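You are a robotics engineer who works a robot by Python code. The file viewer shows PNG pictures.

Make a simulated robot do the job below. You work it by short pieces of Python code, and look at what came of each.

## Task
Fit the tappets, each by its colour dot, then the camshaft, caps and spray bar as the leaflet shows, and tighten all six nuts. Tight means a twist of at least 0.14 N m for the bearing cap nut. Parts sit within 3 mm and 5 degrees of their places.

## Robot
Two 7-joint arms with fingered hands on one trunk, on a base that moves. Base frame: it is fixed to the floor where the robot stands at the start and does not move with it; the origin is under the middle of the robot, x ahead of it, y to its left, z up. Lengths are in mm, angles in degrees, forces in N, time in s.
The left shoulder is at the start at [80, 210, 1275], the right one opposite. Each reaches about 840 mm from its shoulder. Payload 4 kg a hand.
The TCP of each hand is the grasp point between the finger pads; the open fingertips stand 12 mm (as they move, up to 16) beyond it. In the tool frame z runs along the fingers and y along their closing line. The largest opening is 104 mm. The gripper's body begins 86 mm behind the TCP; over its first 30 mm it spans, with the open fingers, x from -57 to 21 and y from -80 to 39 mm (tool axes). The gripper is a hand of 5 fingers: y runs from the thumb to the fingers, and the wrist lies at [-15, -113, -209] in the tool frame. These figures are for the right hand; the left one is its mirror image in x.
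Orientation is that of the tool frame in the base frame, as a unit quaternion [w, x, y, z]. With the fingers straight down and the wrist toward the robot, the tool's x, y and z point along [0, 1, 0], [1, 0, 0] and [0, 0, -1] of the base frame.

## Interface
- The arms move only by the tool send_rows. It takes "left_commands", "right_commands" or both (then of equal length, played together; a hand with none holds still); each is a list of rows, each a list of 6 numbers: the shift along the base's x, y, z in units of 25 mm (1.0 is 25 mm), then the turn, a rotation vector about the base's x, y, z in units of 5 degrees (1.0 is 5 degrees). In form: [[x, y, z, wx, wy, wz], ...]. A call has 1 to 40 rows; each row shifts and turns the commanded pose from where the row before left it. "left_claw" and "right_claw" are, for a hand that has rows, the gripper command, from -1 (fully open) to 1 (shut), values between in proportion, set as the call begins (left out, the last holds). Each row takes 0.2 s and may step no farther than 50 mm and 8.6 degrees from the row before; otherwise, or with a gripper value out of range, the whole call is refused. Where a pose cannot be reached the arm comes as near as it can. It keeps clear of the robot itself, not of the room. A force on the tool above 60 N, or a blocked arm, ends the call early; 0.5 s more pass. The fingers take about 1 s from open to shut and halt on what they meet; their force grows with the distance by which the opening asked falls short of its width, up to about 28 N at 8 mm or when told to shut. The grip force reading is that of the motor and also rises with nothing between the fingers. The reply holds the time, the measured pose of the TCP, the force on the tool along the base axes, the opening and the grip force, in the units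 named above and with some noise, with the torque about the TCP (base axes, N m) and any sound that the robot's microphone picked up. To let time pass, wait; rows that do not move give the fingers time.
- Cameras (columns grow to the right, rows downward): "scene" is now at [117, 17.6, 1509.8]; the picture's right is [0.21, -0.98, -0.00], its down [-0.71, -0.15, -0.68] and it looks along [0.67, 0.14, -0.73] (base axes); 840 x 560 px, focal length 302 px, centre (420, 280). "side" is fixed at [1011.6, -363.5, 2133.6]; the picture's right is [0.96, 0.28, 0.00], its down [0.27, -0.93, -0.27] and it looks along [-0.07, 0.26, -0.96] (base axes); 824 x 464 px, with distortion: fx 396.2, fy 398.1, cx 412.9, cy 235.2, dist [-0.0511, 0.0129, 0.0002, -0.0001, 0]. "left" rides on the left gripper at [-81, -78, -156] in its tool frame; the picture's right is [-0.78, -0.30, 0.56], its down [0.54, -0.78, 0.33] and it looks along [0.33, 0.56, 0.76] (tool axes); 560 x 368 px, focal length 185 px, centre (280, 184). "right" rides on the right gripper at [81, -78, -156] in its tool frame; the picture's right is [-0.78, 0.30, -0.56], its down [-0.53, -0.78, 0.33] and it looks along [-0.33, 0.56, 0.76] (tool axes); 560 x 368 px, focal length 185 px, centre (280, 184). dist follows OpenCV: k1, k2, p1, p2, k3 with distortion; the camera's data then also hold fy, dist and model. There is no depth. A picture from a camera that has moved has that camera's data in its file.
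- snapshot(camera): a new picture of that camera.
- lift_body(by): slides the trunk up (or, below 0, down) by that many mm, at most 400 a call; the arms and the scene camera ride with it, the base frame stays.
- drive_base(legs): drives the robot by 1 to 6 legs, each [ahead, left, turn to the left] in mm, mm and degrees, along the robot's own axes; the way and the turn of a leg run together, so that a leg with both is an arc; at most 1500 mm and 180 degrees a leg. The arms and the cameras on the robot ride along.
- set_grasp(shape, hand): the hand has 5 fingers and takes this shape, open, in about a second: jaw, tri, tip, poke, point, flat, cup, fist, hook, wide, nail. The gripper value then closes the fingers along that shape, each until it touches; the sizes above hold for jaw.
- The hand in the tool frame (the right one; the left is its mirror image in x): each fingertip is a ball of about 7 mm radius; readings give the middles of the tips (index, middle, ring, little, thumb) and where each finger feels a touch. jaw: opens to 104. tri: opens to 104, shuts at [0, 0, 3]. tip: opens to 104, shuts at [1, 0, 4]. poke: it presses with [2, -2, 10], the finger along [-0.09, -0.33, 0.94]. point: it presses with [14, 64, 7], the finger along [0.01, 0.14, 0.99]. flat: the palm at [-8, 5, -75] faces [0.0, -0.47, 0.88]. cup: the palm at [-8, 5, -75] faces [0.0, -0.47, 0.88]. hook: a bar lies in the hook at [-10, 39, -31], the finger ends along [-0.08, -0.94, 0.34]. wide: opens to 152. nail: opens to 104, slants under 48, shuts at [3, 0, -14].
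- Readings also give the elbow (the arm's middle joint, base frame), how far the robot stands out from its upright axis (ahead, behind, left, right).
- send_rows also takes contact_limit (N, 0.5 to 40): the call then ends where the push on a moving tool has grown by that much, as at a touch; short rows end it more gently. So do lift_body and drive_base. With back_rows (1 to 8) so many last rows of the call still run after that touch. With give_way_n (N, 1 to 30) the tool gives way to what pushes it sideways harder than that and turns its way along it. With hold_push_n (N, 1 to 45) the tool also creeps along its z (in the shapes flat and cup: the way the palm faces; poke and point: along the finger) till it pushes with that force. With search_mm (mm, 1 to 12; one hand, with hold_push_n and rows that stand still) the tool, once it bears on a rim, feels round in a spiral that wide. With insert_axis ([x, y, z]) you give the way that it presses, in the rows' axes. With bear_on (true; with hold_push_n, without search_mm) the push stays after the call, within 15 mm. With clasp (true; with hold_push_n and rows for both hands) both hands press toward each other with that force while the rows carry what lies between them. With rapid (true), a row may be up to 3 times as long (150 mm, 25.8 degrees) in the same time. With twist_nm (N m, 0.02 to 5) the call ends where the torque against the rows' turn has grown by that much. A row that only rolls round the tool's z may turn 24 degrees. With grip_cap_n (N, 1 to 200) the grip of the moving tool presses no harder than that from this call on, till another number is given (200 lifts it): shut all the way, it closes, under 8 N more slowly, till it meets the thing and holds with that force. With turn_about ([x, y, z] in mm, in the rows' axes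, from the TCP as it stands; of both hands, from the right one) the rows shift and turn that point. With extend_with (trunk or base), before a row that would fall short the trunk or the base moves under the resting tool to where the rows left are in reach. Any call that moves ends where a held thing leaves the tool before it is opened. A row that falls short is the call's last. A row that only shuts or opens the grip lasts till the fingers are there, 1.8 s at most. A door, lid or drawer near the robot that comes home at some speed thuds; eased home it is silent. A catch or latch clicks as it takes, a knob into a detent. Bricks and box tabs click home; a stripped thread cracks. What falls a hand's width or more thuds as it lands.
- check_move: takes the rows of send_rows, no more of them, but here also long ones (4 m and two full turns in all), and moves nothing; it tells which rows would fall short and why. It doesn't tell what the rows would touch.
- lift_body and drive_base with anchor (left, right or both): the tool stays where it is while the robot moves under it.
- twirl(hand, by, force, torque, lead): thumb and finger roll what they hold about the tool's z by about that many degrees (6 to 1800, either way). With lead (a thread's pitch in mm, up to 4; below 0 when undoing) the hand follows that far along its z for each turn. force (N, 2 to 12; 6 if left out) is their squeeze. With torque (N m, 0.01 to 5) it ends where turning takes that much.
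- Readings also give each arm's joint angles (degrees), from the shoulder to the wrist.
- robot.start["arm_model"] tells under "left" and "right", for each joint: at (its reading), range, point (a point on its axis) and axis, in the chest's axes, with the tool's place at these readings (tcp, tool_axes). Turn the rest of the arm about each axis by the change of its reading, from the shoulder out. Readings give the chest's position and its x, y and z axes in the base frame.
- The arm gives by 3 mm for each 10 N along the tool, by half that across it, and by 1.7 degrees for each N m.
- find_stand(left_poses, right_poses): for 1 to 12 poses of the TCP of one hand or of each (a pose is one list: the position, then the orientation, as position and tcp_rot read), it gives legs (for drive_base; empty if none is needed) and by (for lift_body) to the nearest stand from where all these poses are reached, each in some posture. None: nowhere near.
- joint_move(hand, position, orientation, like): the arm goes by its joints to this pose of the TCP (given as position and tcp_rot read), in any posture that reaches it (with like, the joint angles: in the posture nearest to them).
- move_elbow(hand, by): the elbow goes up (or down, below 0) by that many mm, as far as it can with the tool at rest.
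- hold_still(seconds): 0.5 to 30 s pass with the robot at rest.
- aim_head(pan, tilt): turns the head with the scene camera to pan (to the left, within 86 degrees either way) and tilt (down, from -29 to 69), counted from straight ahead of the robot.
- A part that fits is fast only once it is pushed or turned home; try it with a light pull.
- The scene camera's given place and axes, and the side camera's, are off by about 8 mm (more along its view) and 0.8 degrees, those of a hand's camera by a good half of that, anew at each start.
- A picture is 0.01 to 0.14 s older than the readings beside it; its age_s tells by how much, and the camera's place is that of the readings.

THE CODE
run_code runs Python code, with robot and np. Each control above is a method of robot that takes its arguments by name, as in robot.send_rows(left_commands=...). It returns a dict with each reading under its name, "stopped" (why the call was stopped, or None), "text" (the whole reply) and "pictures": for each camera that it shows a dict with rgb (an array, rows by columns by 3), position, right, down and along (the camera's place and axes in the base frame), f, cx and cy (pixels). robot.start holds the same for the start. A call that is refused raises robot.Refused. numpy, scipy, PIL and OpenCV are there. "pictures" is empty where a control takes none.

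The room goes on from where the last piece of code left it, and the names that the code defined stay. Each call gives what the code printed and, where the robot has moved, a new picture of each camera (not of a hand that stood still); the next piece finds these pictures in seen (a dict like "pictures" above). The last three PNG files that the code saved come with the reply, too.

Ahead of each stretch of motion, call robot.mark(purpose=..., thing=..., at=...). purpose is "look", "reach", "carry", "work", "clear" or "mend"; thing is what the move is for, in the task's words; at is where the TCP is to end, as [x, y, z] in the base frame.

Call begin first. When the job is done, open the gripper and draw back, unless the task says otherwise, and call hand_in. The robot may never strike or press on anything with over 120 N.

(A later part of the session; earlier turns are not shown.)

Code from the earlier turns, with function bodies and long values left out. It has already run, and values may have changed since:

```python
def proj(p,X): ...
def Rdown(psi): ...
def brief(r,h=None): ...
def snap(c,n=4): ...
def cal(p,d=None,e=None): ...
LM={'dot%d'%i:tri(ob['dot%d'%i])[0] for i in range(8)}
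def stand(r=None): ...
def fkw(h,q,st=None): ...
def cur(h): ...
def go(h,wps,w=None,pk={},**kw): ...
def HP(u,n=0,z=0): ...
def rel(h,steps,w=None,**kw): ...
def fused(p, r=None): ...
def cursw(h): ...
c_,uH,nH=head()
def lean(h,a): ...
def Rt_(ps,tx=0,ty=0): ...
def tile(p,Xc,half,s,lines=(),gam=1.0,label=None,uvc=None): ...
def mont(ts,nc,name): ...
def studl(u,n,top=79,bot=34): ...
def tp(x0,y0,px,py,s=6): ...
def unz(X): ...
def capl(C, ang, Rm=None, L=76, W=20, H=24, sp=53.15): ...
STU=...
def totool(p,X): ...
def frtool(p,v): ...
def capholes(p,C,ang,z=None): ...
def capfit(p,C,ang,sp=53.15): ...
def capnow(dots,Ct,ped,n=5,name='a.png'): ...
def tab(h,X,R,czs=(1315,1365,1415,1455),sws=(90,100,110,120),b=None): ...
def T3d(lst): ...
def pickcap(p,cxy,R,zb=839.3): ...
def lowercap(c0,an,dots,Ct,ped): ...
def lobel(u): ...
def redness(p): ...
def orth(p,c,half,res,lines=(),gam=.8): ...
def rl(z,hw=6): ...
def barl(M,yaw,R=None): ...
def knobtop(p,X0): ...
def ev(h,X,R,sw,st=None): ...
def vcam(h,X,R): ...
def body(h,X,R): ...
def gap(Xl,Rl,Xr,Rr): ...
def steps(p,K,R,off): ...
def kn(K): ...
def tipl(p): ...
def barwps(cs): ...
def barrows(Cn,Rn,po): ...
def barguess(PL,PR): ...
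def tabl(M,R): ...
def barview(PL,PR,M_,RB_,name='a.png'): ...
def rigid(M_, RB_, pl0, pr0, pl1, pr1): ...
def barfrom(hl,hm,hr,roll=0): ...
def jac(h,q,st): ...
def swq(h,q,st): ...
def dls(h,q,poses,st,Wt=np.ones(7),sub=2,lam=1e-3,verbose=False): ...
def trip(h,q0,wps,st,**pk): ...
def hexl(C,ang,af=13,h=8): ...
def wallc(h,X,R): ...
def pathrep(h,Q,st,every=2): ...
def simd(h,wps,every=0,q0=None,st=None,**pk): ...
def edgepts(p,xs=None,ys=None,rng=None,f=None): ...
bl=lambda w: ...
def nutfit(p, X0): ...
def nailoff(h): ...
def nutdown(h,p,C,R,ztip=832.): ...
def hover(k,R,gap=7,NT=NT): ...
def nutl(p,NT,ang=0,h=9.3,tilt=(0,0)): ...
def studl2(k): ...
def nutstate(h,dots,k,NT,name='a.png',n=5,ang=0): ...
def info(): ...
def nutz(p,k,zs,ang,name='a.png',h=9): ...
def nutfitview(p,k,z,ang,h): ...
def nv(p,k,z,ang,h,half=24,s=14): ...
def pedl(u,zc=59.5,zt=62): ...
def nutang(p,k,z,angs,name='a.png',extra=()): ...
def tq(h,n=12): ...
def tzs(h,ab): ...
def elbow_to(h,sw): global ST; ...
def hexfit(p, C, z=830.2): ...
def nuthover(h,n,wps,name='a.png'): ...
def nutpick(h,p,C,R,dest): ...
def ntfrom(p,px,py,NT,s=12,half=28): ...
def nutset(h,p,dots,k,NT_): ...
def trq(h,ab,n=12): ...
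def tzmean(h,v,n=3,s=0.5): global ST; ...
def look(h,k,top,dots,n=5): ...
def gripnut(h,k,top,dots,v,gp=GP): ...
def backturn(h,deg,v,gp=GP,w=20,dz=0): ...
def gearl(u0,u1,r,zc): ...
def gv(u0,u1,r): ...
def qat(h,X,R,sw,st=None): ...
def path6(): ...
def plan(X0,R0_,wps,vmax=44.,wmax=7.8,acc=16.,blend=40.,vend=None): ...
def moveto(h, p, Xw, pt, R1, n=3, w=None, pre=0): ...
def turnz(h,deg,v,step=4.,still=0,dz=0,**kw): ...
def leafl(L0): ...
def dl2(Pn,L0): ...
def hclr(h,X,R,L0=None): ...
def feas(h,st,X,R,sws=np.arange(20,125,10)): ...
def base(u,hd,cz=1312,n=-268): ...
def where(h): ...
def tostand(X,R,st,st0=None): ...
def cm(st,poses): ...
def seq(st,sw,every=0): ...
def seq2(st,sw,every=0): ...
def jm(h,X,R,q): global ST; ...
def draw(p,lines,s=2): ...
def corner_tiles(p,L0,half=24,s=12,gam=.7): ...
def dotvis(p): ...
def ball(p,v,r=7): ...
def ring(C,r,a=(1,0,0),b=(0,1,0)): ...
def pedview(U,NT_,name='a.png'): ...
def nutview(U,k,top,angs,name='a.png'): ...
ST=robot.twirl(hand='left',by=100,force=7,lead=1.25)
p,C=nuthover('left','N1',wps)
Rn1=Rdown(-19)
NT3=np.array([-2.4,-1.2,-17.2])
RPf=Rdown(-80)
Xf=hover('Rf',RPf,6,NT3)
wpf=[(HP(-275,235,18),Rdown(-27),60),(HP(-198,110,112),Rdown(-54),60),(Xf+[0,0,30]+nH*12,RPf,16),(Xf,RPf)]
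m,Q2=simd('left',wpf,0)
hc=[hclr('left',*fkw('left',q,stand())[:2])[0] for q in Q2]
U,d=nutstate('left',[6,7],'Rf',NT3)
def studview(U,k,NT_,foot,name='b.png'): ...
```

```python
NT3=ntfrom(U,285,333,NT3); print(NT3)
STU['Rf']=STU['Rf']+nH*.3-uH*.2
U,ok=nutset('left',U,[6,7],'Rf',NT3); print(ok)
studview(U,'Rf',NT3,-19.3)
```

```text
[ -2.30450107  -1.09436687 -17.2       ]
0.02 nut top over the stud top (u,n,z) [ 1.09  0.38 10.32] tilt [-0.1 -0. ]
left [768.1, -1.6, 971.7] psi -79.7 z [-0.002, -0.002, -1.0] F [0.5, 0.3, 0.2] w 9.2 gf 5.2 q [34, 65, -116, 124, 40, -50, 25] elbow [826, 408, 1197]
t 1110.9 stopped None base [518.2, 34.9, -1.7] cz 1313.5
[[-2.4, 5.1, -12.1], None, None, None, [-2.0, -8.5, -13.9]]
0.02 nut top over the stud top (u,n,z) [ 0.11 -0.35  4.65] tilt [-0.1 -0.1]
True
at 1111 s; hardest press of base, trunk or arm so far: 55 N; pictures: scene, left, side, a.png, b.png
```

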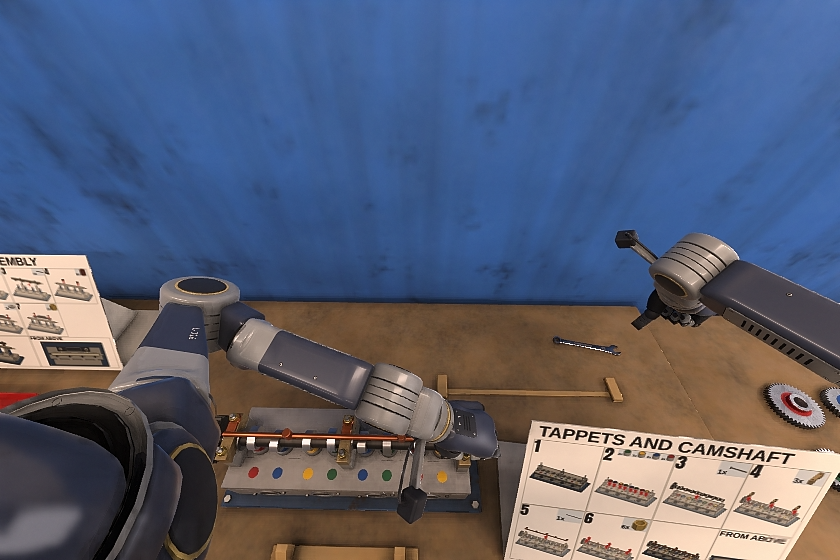

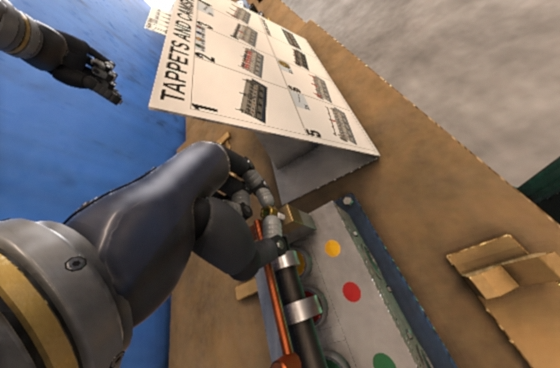

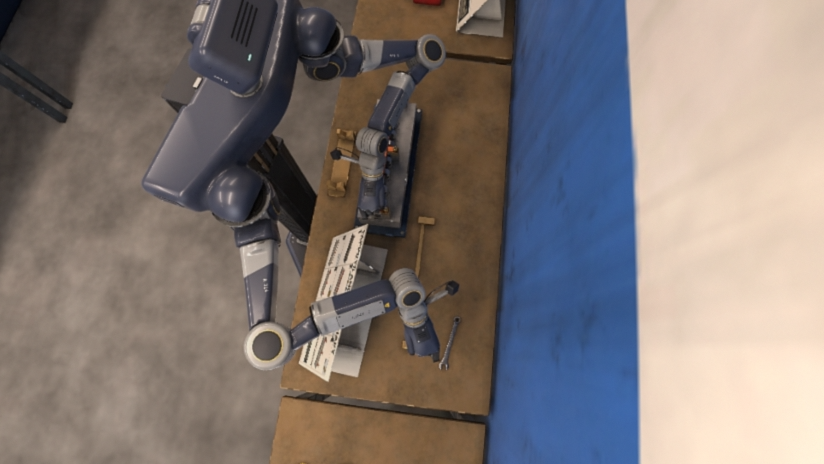

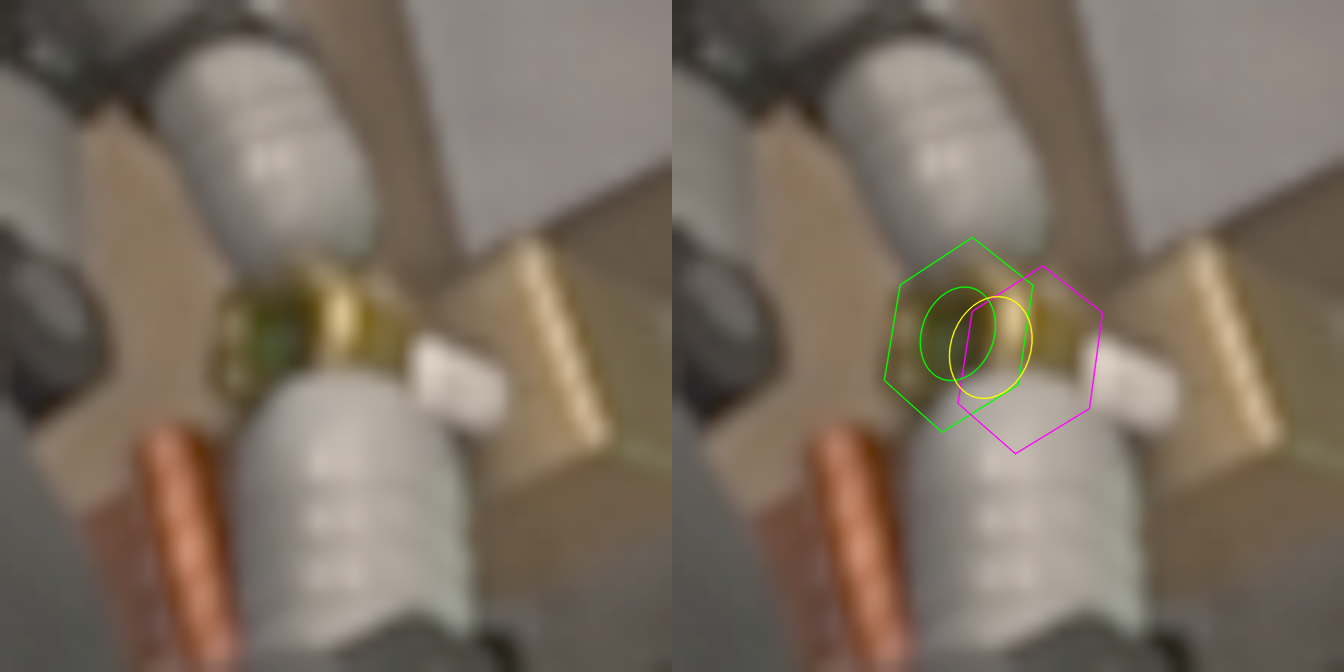

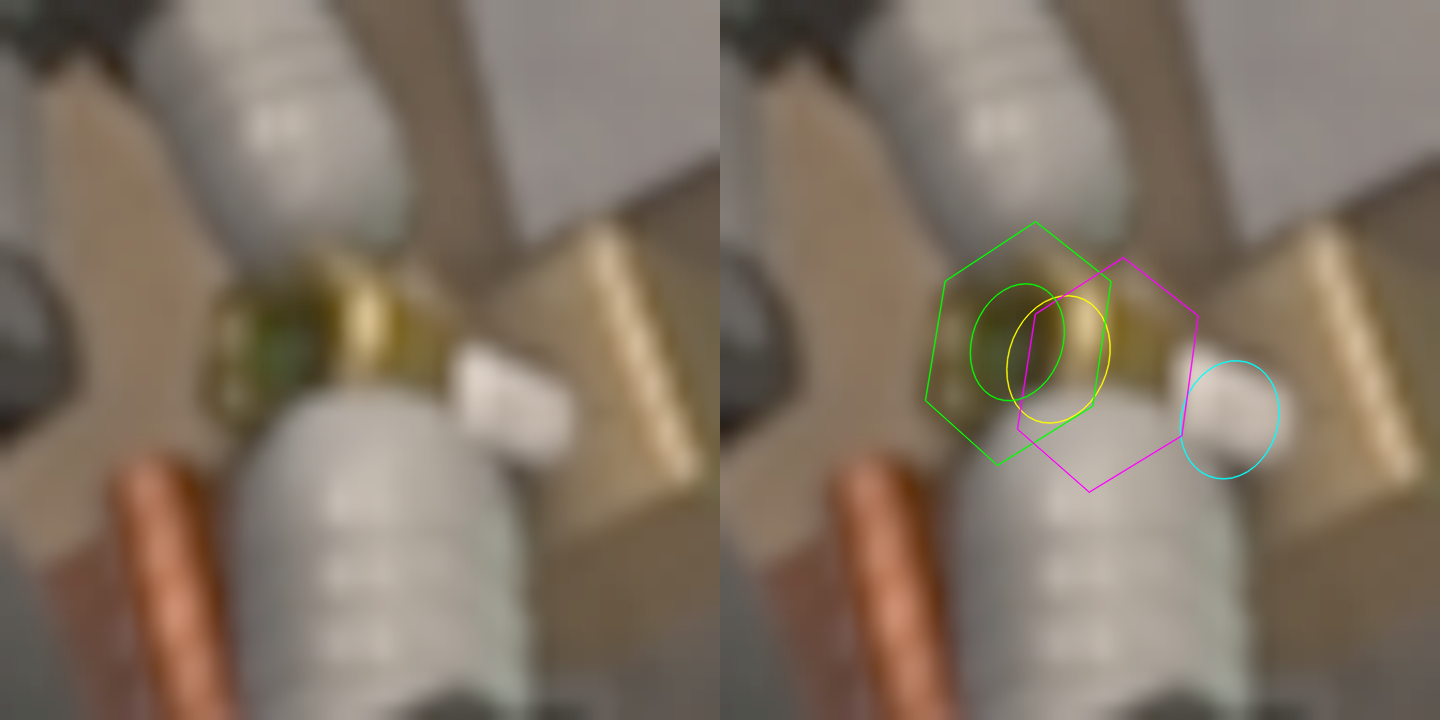

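```python
rel('left',[[0,0,-2]]*2,contact_limit=4); brief(ST,'left')
rel('left',[[0,0,0],[0,0,0],[0,0,-2],[0,0,-2.3]],w=18); brief(ST,'left'); print(ST.get('left_touch'))
U,v=look('left','Rf',-5,[6,7]); nutview(U,'Rf',-5,[-80,-60])
```

```text
left [768.1, -1.9, 967.9] psi -79.7 z [-0.002, -0.002, -1.0] F [0.1, 0.4, 0.0] w 9.2 gf 5.0 q [34, 65, -116, 124, 40, -50, 25] elbow [822, 405, 1193]
t 1111.8 stopped None base [518.2, 34.9, -1.7] cz 1313.5
left [768.1, -3.9, 963.7] psi -79.7 z [-0.002, -0.002, -1.0] F [0.0, -0.2, -0.5] w 18.2 gf 0.1 q [35, 64, -117, 123, 39, -49, 25] elbow [822, 407, 1192]
t 1113.7 stopped None base [518.2, 34.9, -1.7] cz 1313.5
None
fit 0.02 nut top in tool [ -2.07  -1.56 -16.84]
at 1114 s; hardest press of base, trunk or arm so far: 55 N; pictures: scene, left, side, a.png
```

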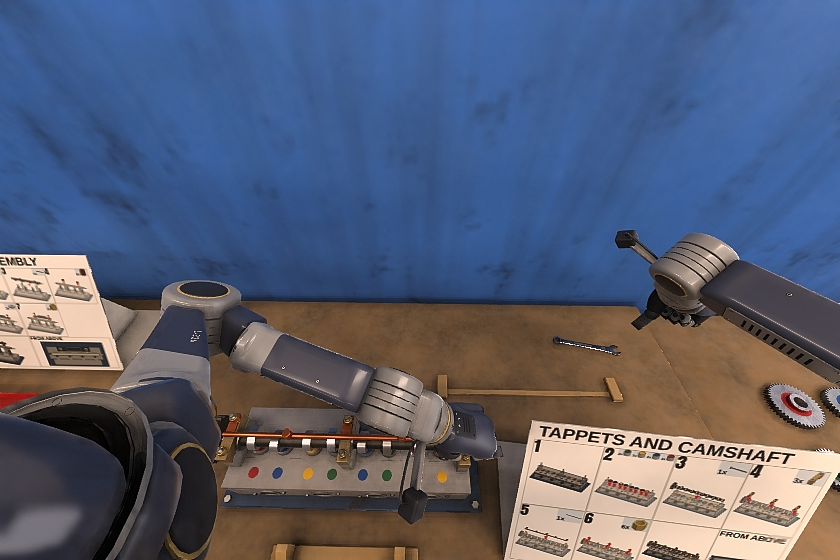

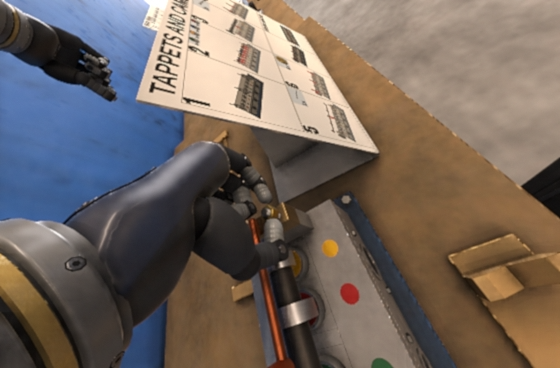

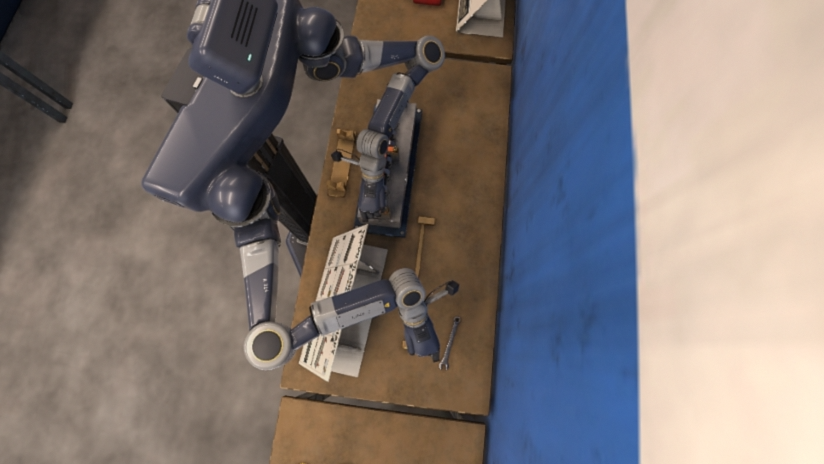

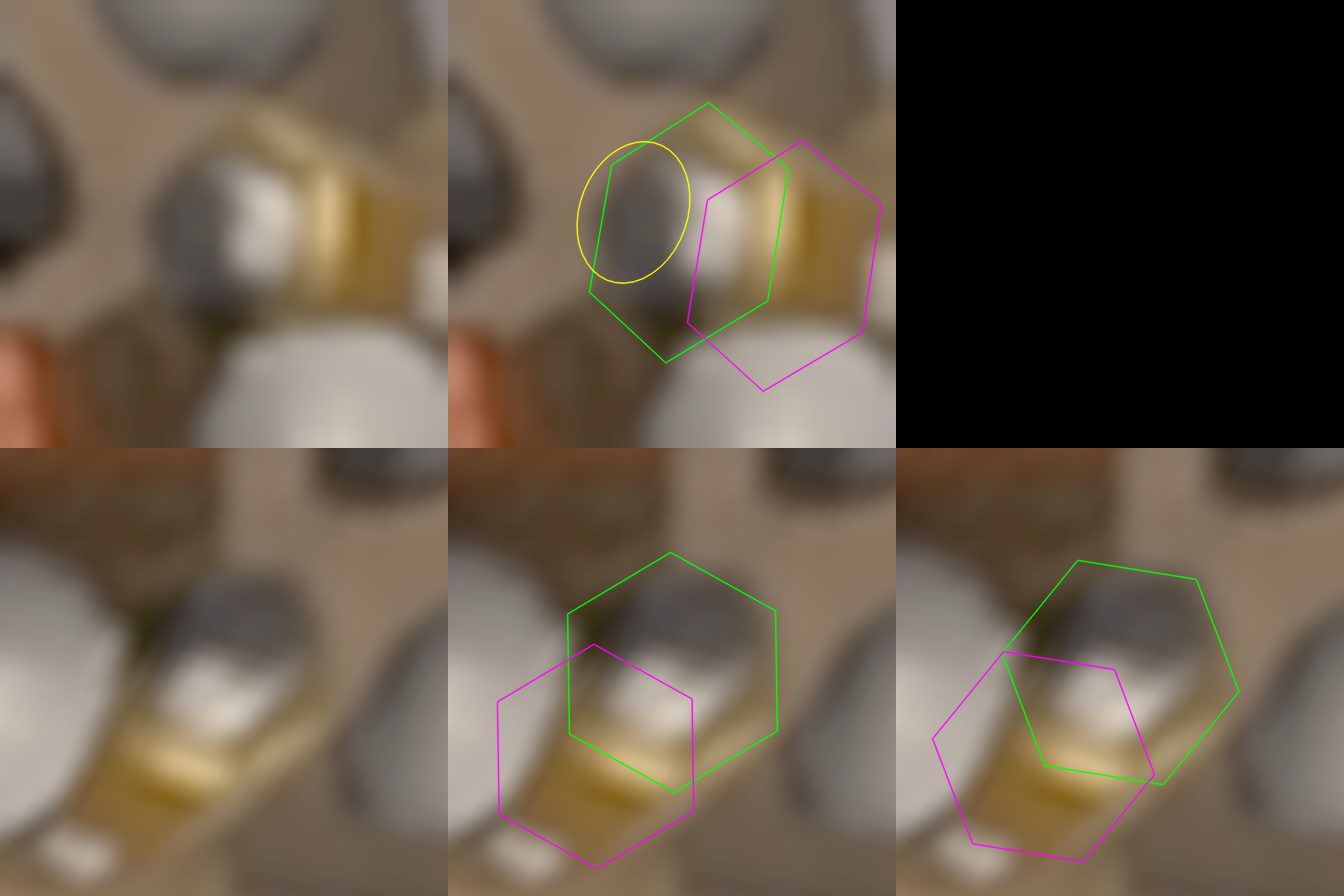

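```python
robot.mark(purpose='work',thing='bearing cap nut',at=[float(x) for x in cur('left')[0]-[0,0,4]])
ST=robot.twirl(hand='left',by=900,force=7,lead=1.25); brief(ST,'left'); print(info(),ST.get('left_touch'))
U,v=look('left','Rf',-9,[6,7]); nutview(U,'Rf',-9,[-80,-50])
```

```text
left [769.5, -2.7, 960.1] psi -79.7 z [-0.002, -0.002, -1.0] F [-0.1, 0.7, -0.4] w 15.8 gf 0.1 q [35, 64, -117, 122, 39, -49, 25] elbow [823, 407, 1190]
t 1167.5 stopped None base [518.2, 34.9, -1.7] cz 1313.5
['fingers rolled: 899.0', 'strokes: 26'] None
fit 0.01 nut top in tool [ -2.75  -2.15 -15.94]
at 1168 s; hardest press of base, trunk or arm so far: 55 N; pictures: scene, side, a.png
```

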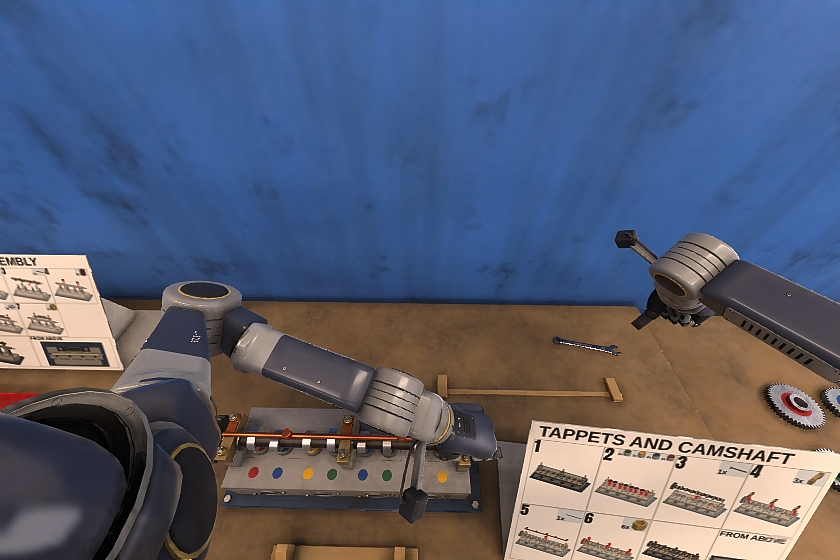

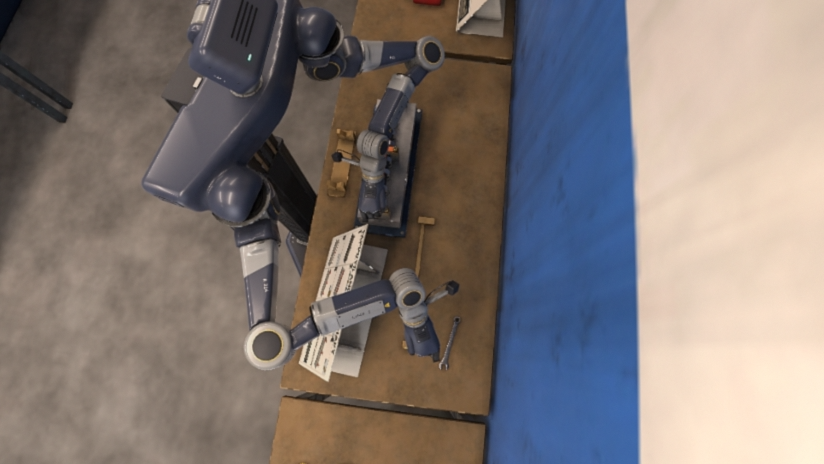

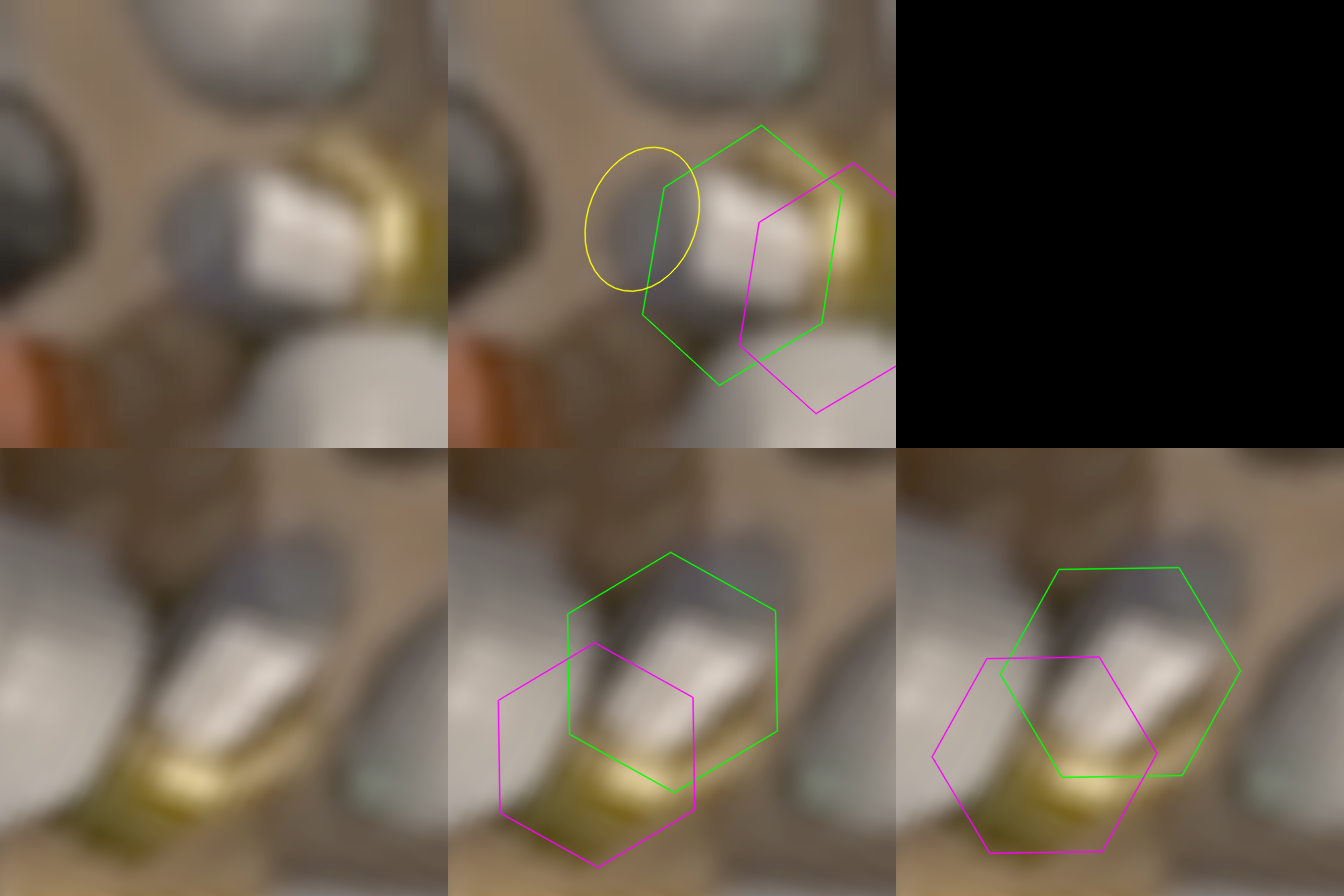

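```python
STU['Rf']=STU['Rf']+uH*.7-nH*.6
ST=robot.twirl(hand='left',by=170,force=7,lead=1.25); brief(ST,'left'); print(info(),ST.get('left_touch'))
def nutview(U,k,top,angs,name='a.png'):
    ts=[tile(U,STU[k]+[0,0,top+1],14,16,l,.6) for l in ([],hexl(STU[k]+[0,0,top],angs[0],13,9.3)+studl2(k))]
    mont(ts+[np.zeros_like(ts[0])]+nutang(U,k,top,angs,None),3,name)
U0=U
U,v=look('left','Rf',-10,[6,7]); nutview(U,'Rf',-10,[-80,-50]); nutview(U0,'Rf',-10,[-80,-50],'b.png')
```

```text
left [769.9, -2.3, 962.2] psi -79.7 z [-0.002, -0.002, -1.0] F [0.3, -0.1, 0.6] w 16.6 gf 0.0 q [35, 64, -117, 123, 39, -49, 25] elbow [821, 406, 1191]
t 1184.2 stopped it turns too hard, or the strokes slip, at about 0.09 N m base [518.2, 34.9, -1.7] cz 1313.5
['fingers rolled: 163.0', 'strokes: 7', 'stopped: it turns too hard, or the strokes slip, at about 0.09 N m'] None
fit 0.01 nut top in tool [ -3.68  -2.63 -12.38]
at 1184 s; hardest press of base, trunk or arm so far: 55 N; pictures: scene, side, a.png, b.png
```

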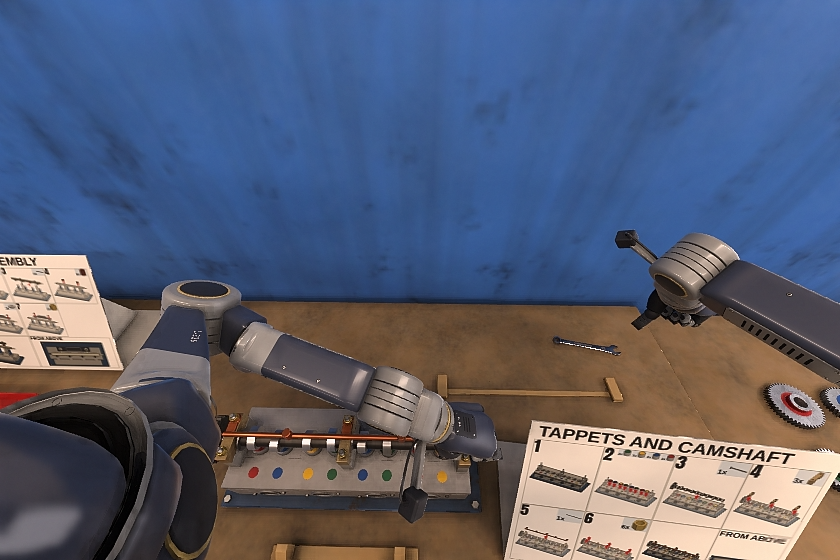

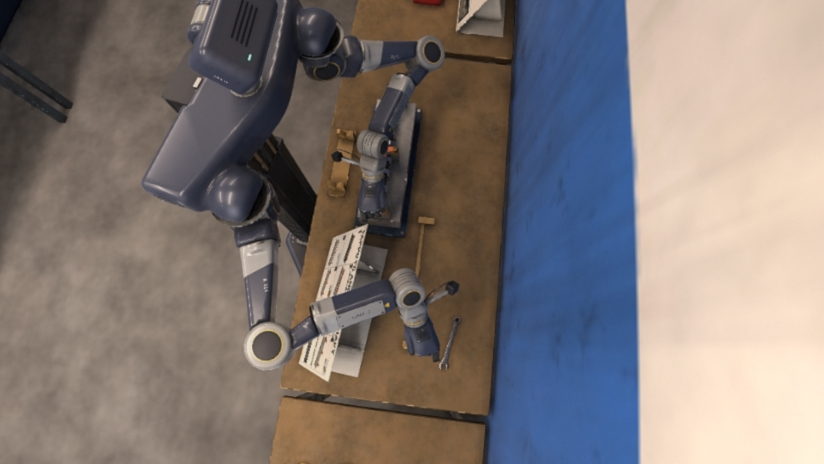

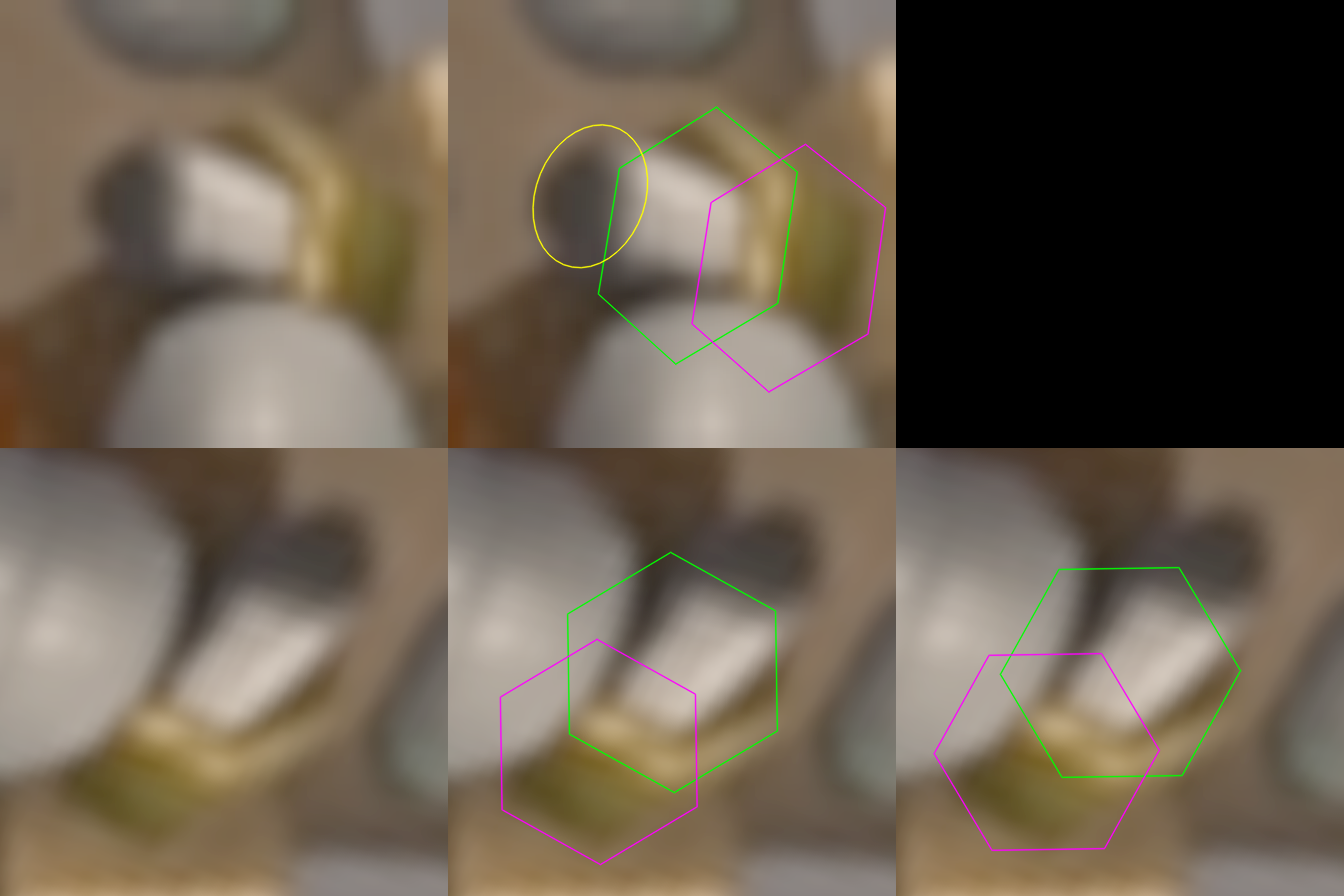

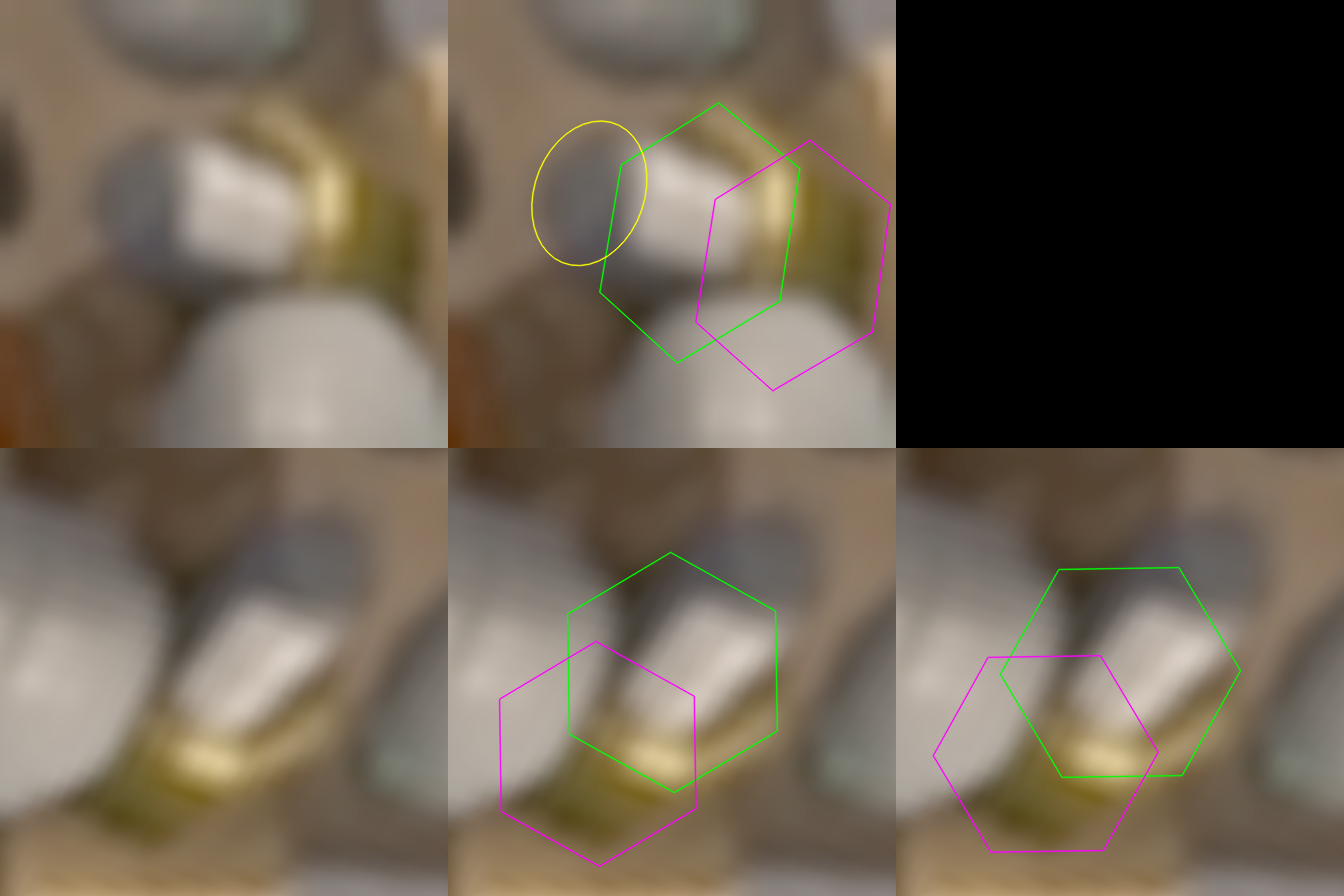

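```python
Wn=STU['Rf']+[0,0,-10]; GL=np.array([-3.7,-2,-14.5]); R1=Rt_(-87,5.5,0)
hc=[hclr('left',Wn-Rt_(a,5.5,0)@GL,Rt_(a,5.5,0))[0] for a in (-87,-100,-115,-130,-138)]; print(hc)
m,Q=simd('left',[(Wn-R1@GL,R1),(Wn-Rt_(-135,5.5,0)@GL,Rt_(-135,5.5,0))],3)
assert min(hc)>8
robot.mark(purpose='work',thing='bearing cap nut',at=[float(x) for x in Wn-R1@GL])
moveto('left',U,Wn,GL,R1,n=3)
U,v=look('left','Rf',-10,[6,7]); nutview(U,'Rf',-10,[-84,-74]); print({i:np.round(proj(cal(U),LM['dot%d'%i])[0]).astype(int).tolist() for i in (4,5,6,7)})
```

```text
[24, 23, 21, 12, 11]
0 [768  -2 961] tilt 1 sw 78 [  33   66 -116  122   42  -49   24] [158  52  25  49 133 156 388   6]
3 [769  -3 959] tilt 5 sw 90 [  24   76 -115  116   64  -44    3] [137  40  31  44 149 153 361   5]
6 [769  -4 959] tilt 5 sw 95 [  20   79 -114  109   88  -44  -32] [124  33  33  44 142 152 334   5]
9 [768  -5 959] tilt 5 sw 93 [  17   78 -111  104   99  -51  -53] [112  27  36  51 139 149 321   5]
10 [768  -5 959] tilt 5 sw 93 [  17   78 -110  104   99  -52  -54] [111  26  37  52 138 149 320   5]
rows 11 min arm,hand,margin,|q6|,head,cam,wall,stud [111  26  25  42 133 149 320   5]
left [768.5, -2.0, 960.2] psi -87.4 z [-0.002, 0.096, -0.995] F [-0.2, 0.4, 0.2] w 17.8 gf 0.0 q [27, 70, -114, 120, 51, -50, 18] elbow [849, 380, 1219]
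t 1185.2 stopped None base [518.2, 34.9, -1.7] cz 1313.5
None
fit 0.02 nut top in tool [ -2.42  -1.16 -13.96]
{4: [445, 418], 5: [398, 344], 6: [355, 276], 7: [329, 237]}
at 1185 s; hardest press of base, trunk or arm so far: 55 N; pictures: scene, left, side, a.png
```

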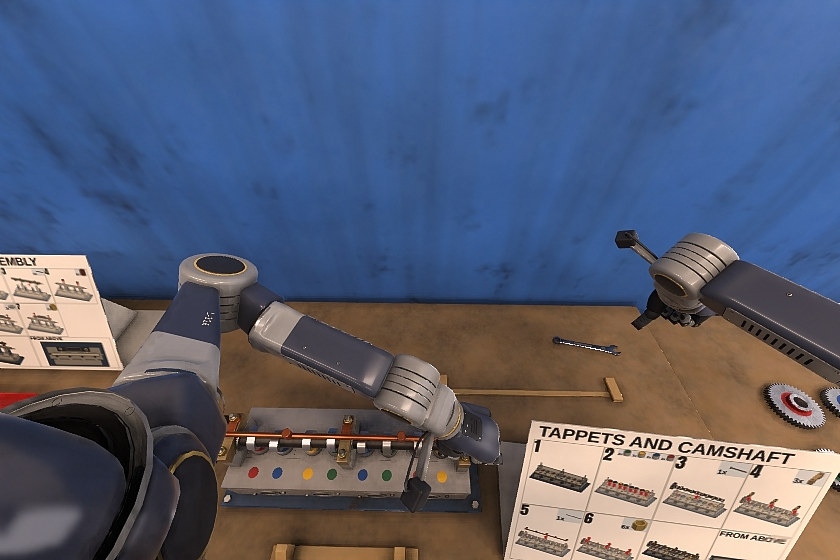

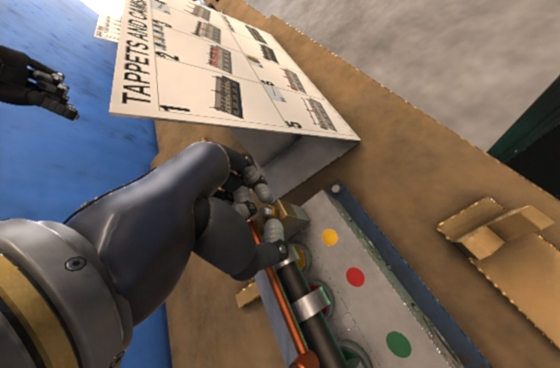

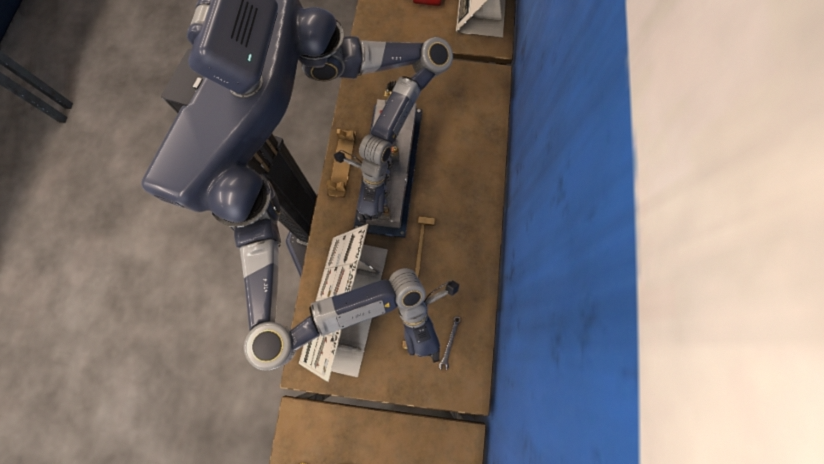

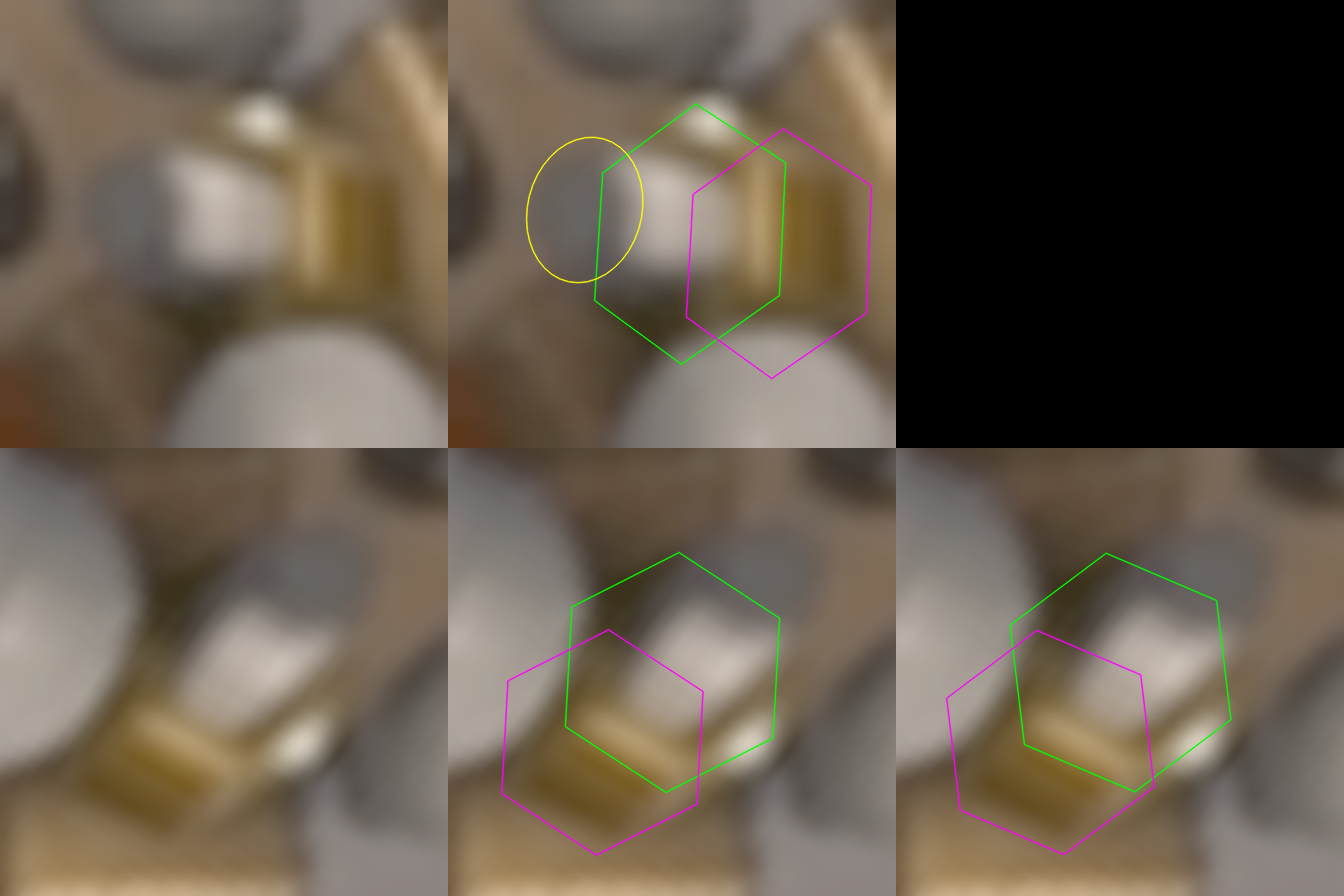

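```python
X,R=cur('left'); d=R@(v-np.array([-3.9,-1.9,-14.3]))
rel('left',[d,[0,0,0],[0,0,0],[0,0,0]],w=0,grip_cap_n=200); brief(ST,'left'); print([ST['left_fingertips'][i] for i in (0,4)],ST.get('left_touch'),ST['left_wrist_torque'])
U,v=look('left','Rf',-10,[5,6,7])
t=turnz('left',-44,v,twist_nm=0.21)
U,v=look('left','Rf',-10,[5,6,7]); nutview(U,'Rf',-10,[-110,-122]); print(info())
```

```text
left [770.5, -2.3, 959.8] psi -87.4 z [-0.002, 0.092, -0.996] F [-1.6, 0.1, 1.9] w 8.0 gf 28.3 q [27, 70, -114, 119, 51, -50, 17] elbow [849, 380, 1219]
t 1186.4 stopped None base [518.2, 34.9, -1.7] cz 1313.5
[[-2.9, 10.6, -13.0], [-2.6, -12.4, -14.9]] [[-3.7, 5.9, -7.3], None, None, None, [-1.2, -7.8, -10.5]] [-0.02, -0.02, 0.07]
fit 0.05 nut top in tool [ -4.64  -2.35 -13.91]
psi -131.0 [769.0, -6.6, 961.4] Tz 0.154 [-0.02, 0.08, 0.13] [5.6, 0.7, 4.0] w 6.5 28.6 [[-2.9, 10.6, -13.0], [-6.4, -14.0, -14.5]] [[-5.3, 5.4, -6.0], None, None, None, [-3.9, -9.2, -8.9]] None sw 93
fit 0.04 nut top in tool [ -6.33  -1.61 -12.74]
["left joints allow a turn about the tool's z of: [160.0, -130.0]"]
at 1189 s; hardest press of base, trunk or arm so far: 55 N; pictures: scene, left, side, a.png
```

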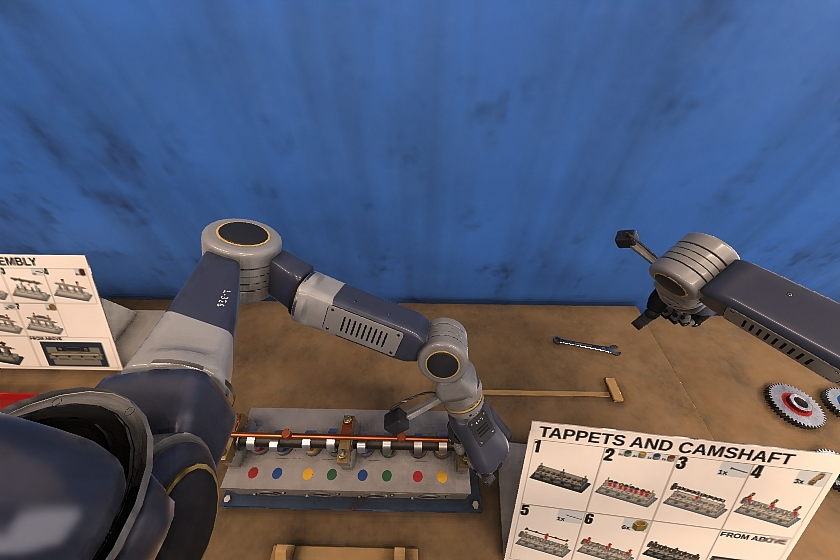

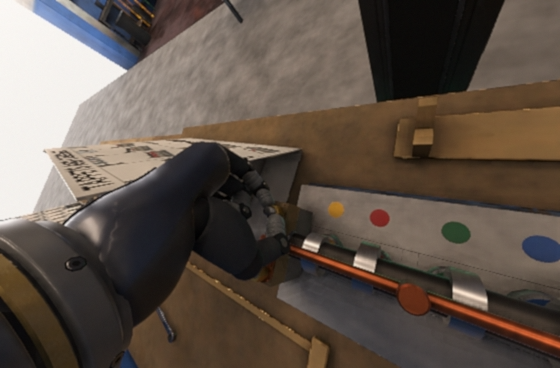

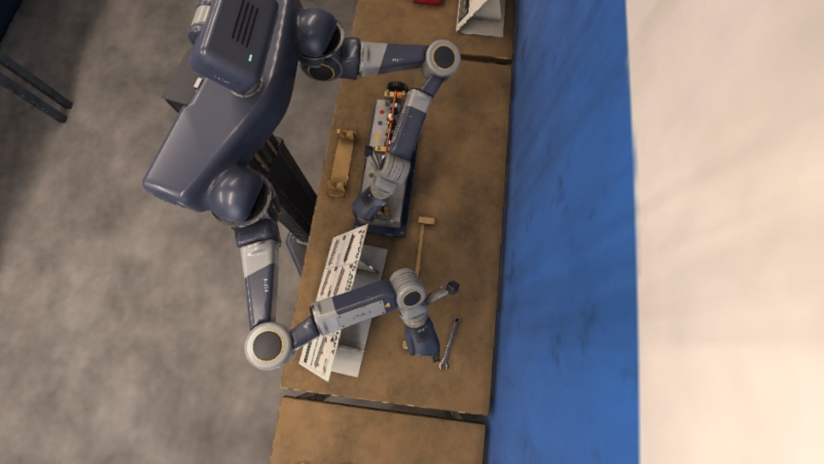

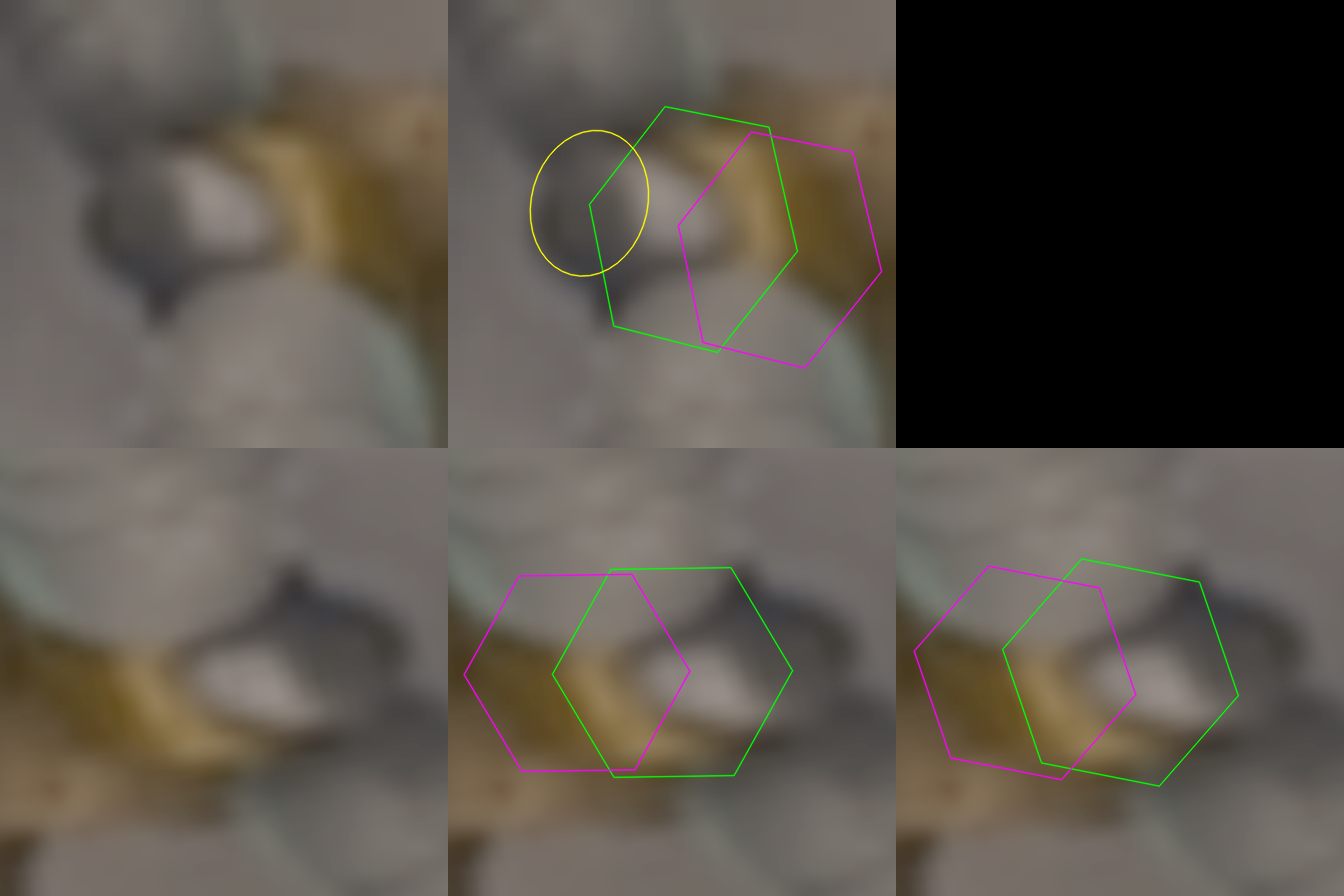

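```python
GL2=np.array([-3.0,-2.1,-14.4]); R1=Rt_(-105,5.5,0)
moveto('left',U,Wn,GL2,R1,n=4,w=20,pre=1)
U,v=look('left','Rf',-10,[5,6,7]); nutview(U,'Rf',-10,[-104,-114])
```

```text
left [765.9, -3.8, 960.0] psi -105.7 z [0.02, 0.098, -0.995] F [0.3, 0.0, 0.0] w 20.3 gf 0.0 q [22, 79, -116, 114, 74, -41, -9] elbow [873, 362, 1264]
t 1192.1 stopped None base [518.2, 34.9, -1.7] cz 1312.4
None
fit 0.02 nut top in tool [ -0.98  -2.33 -14.3 ]
at 1192 s; hardest press of base, trunk or arm so far: 55 N; pictures: scene, left, side, a.png
```

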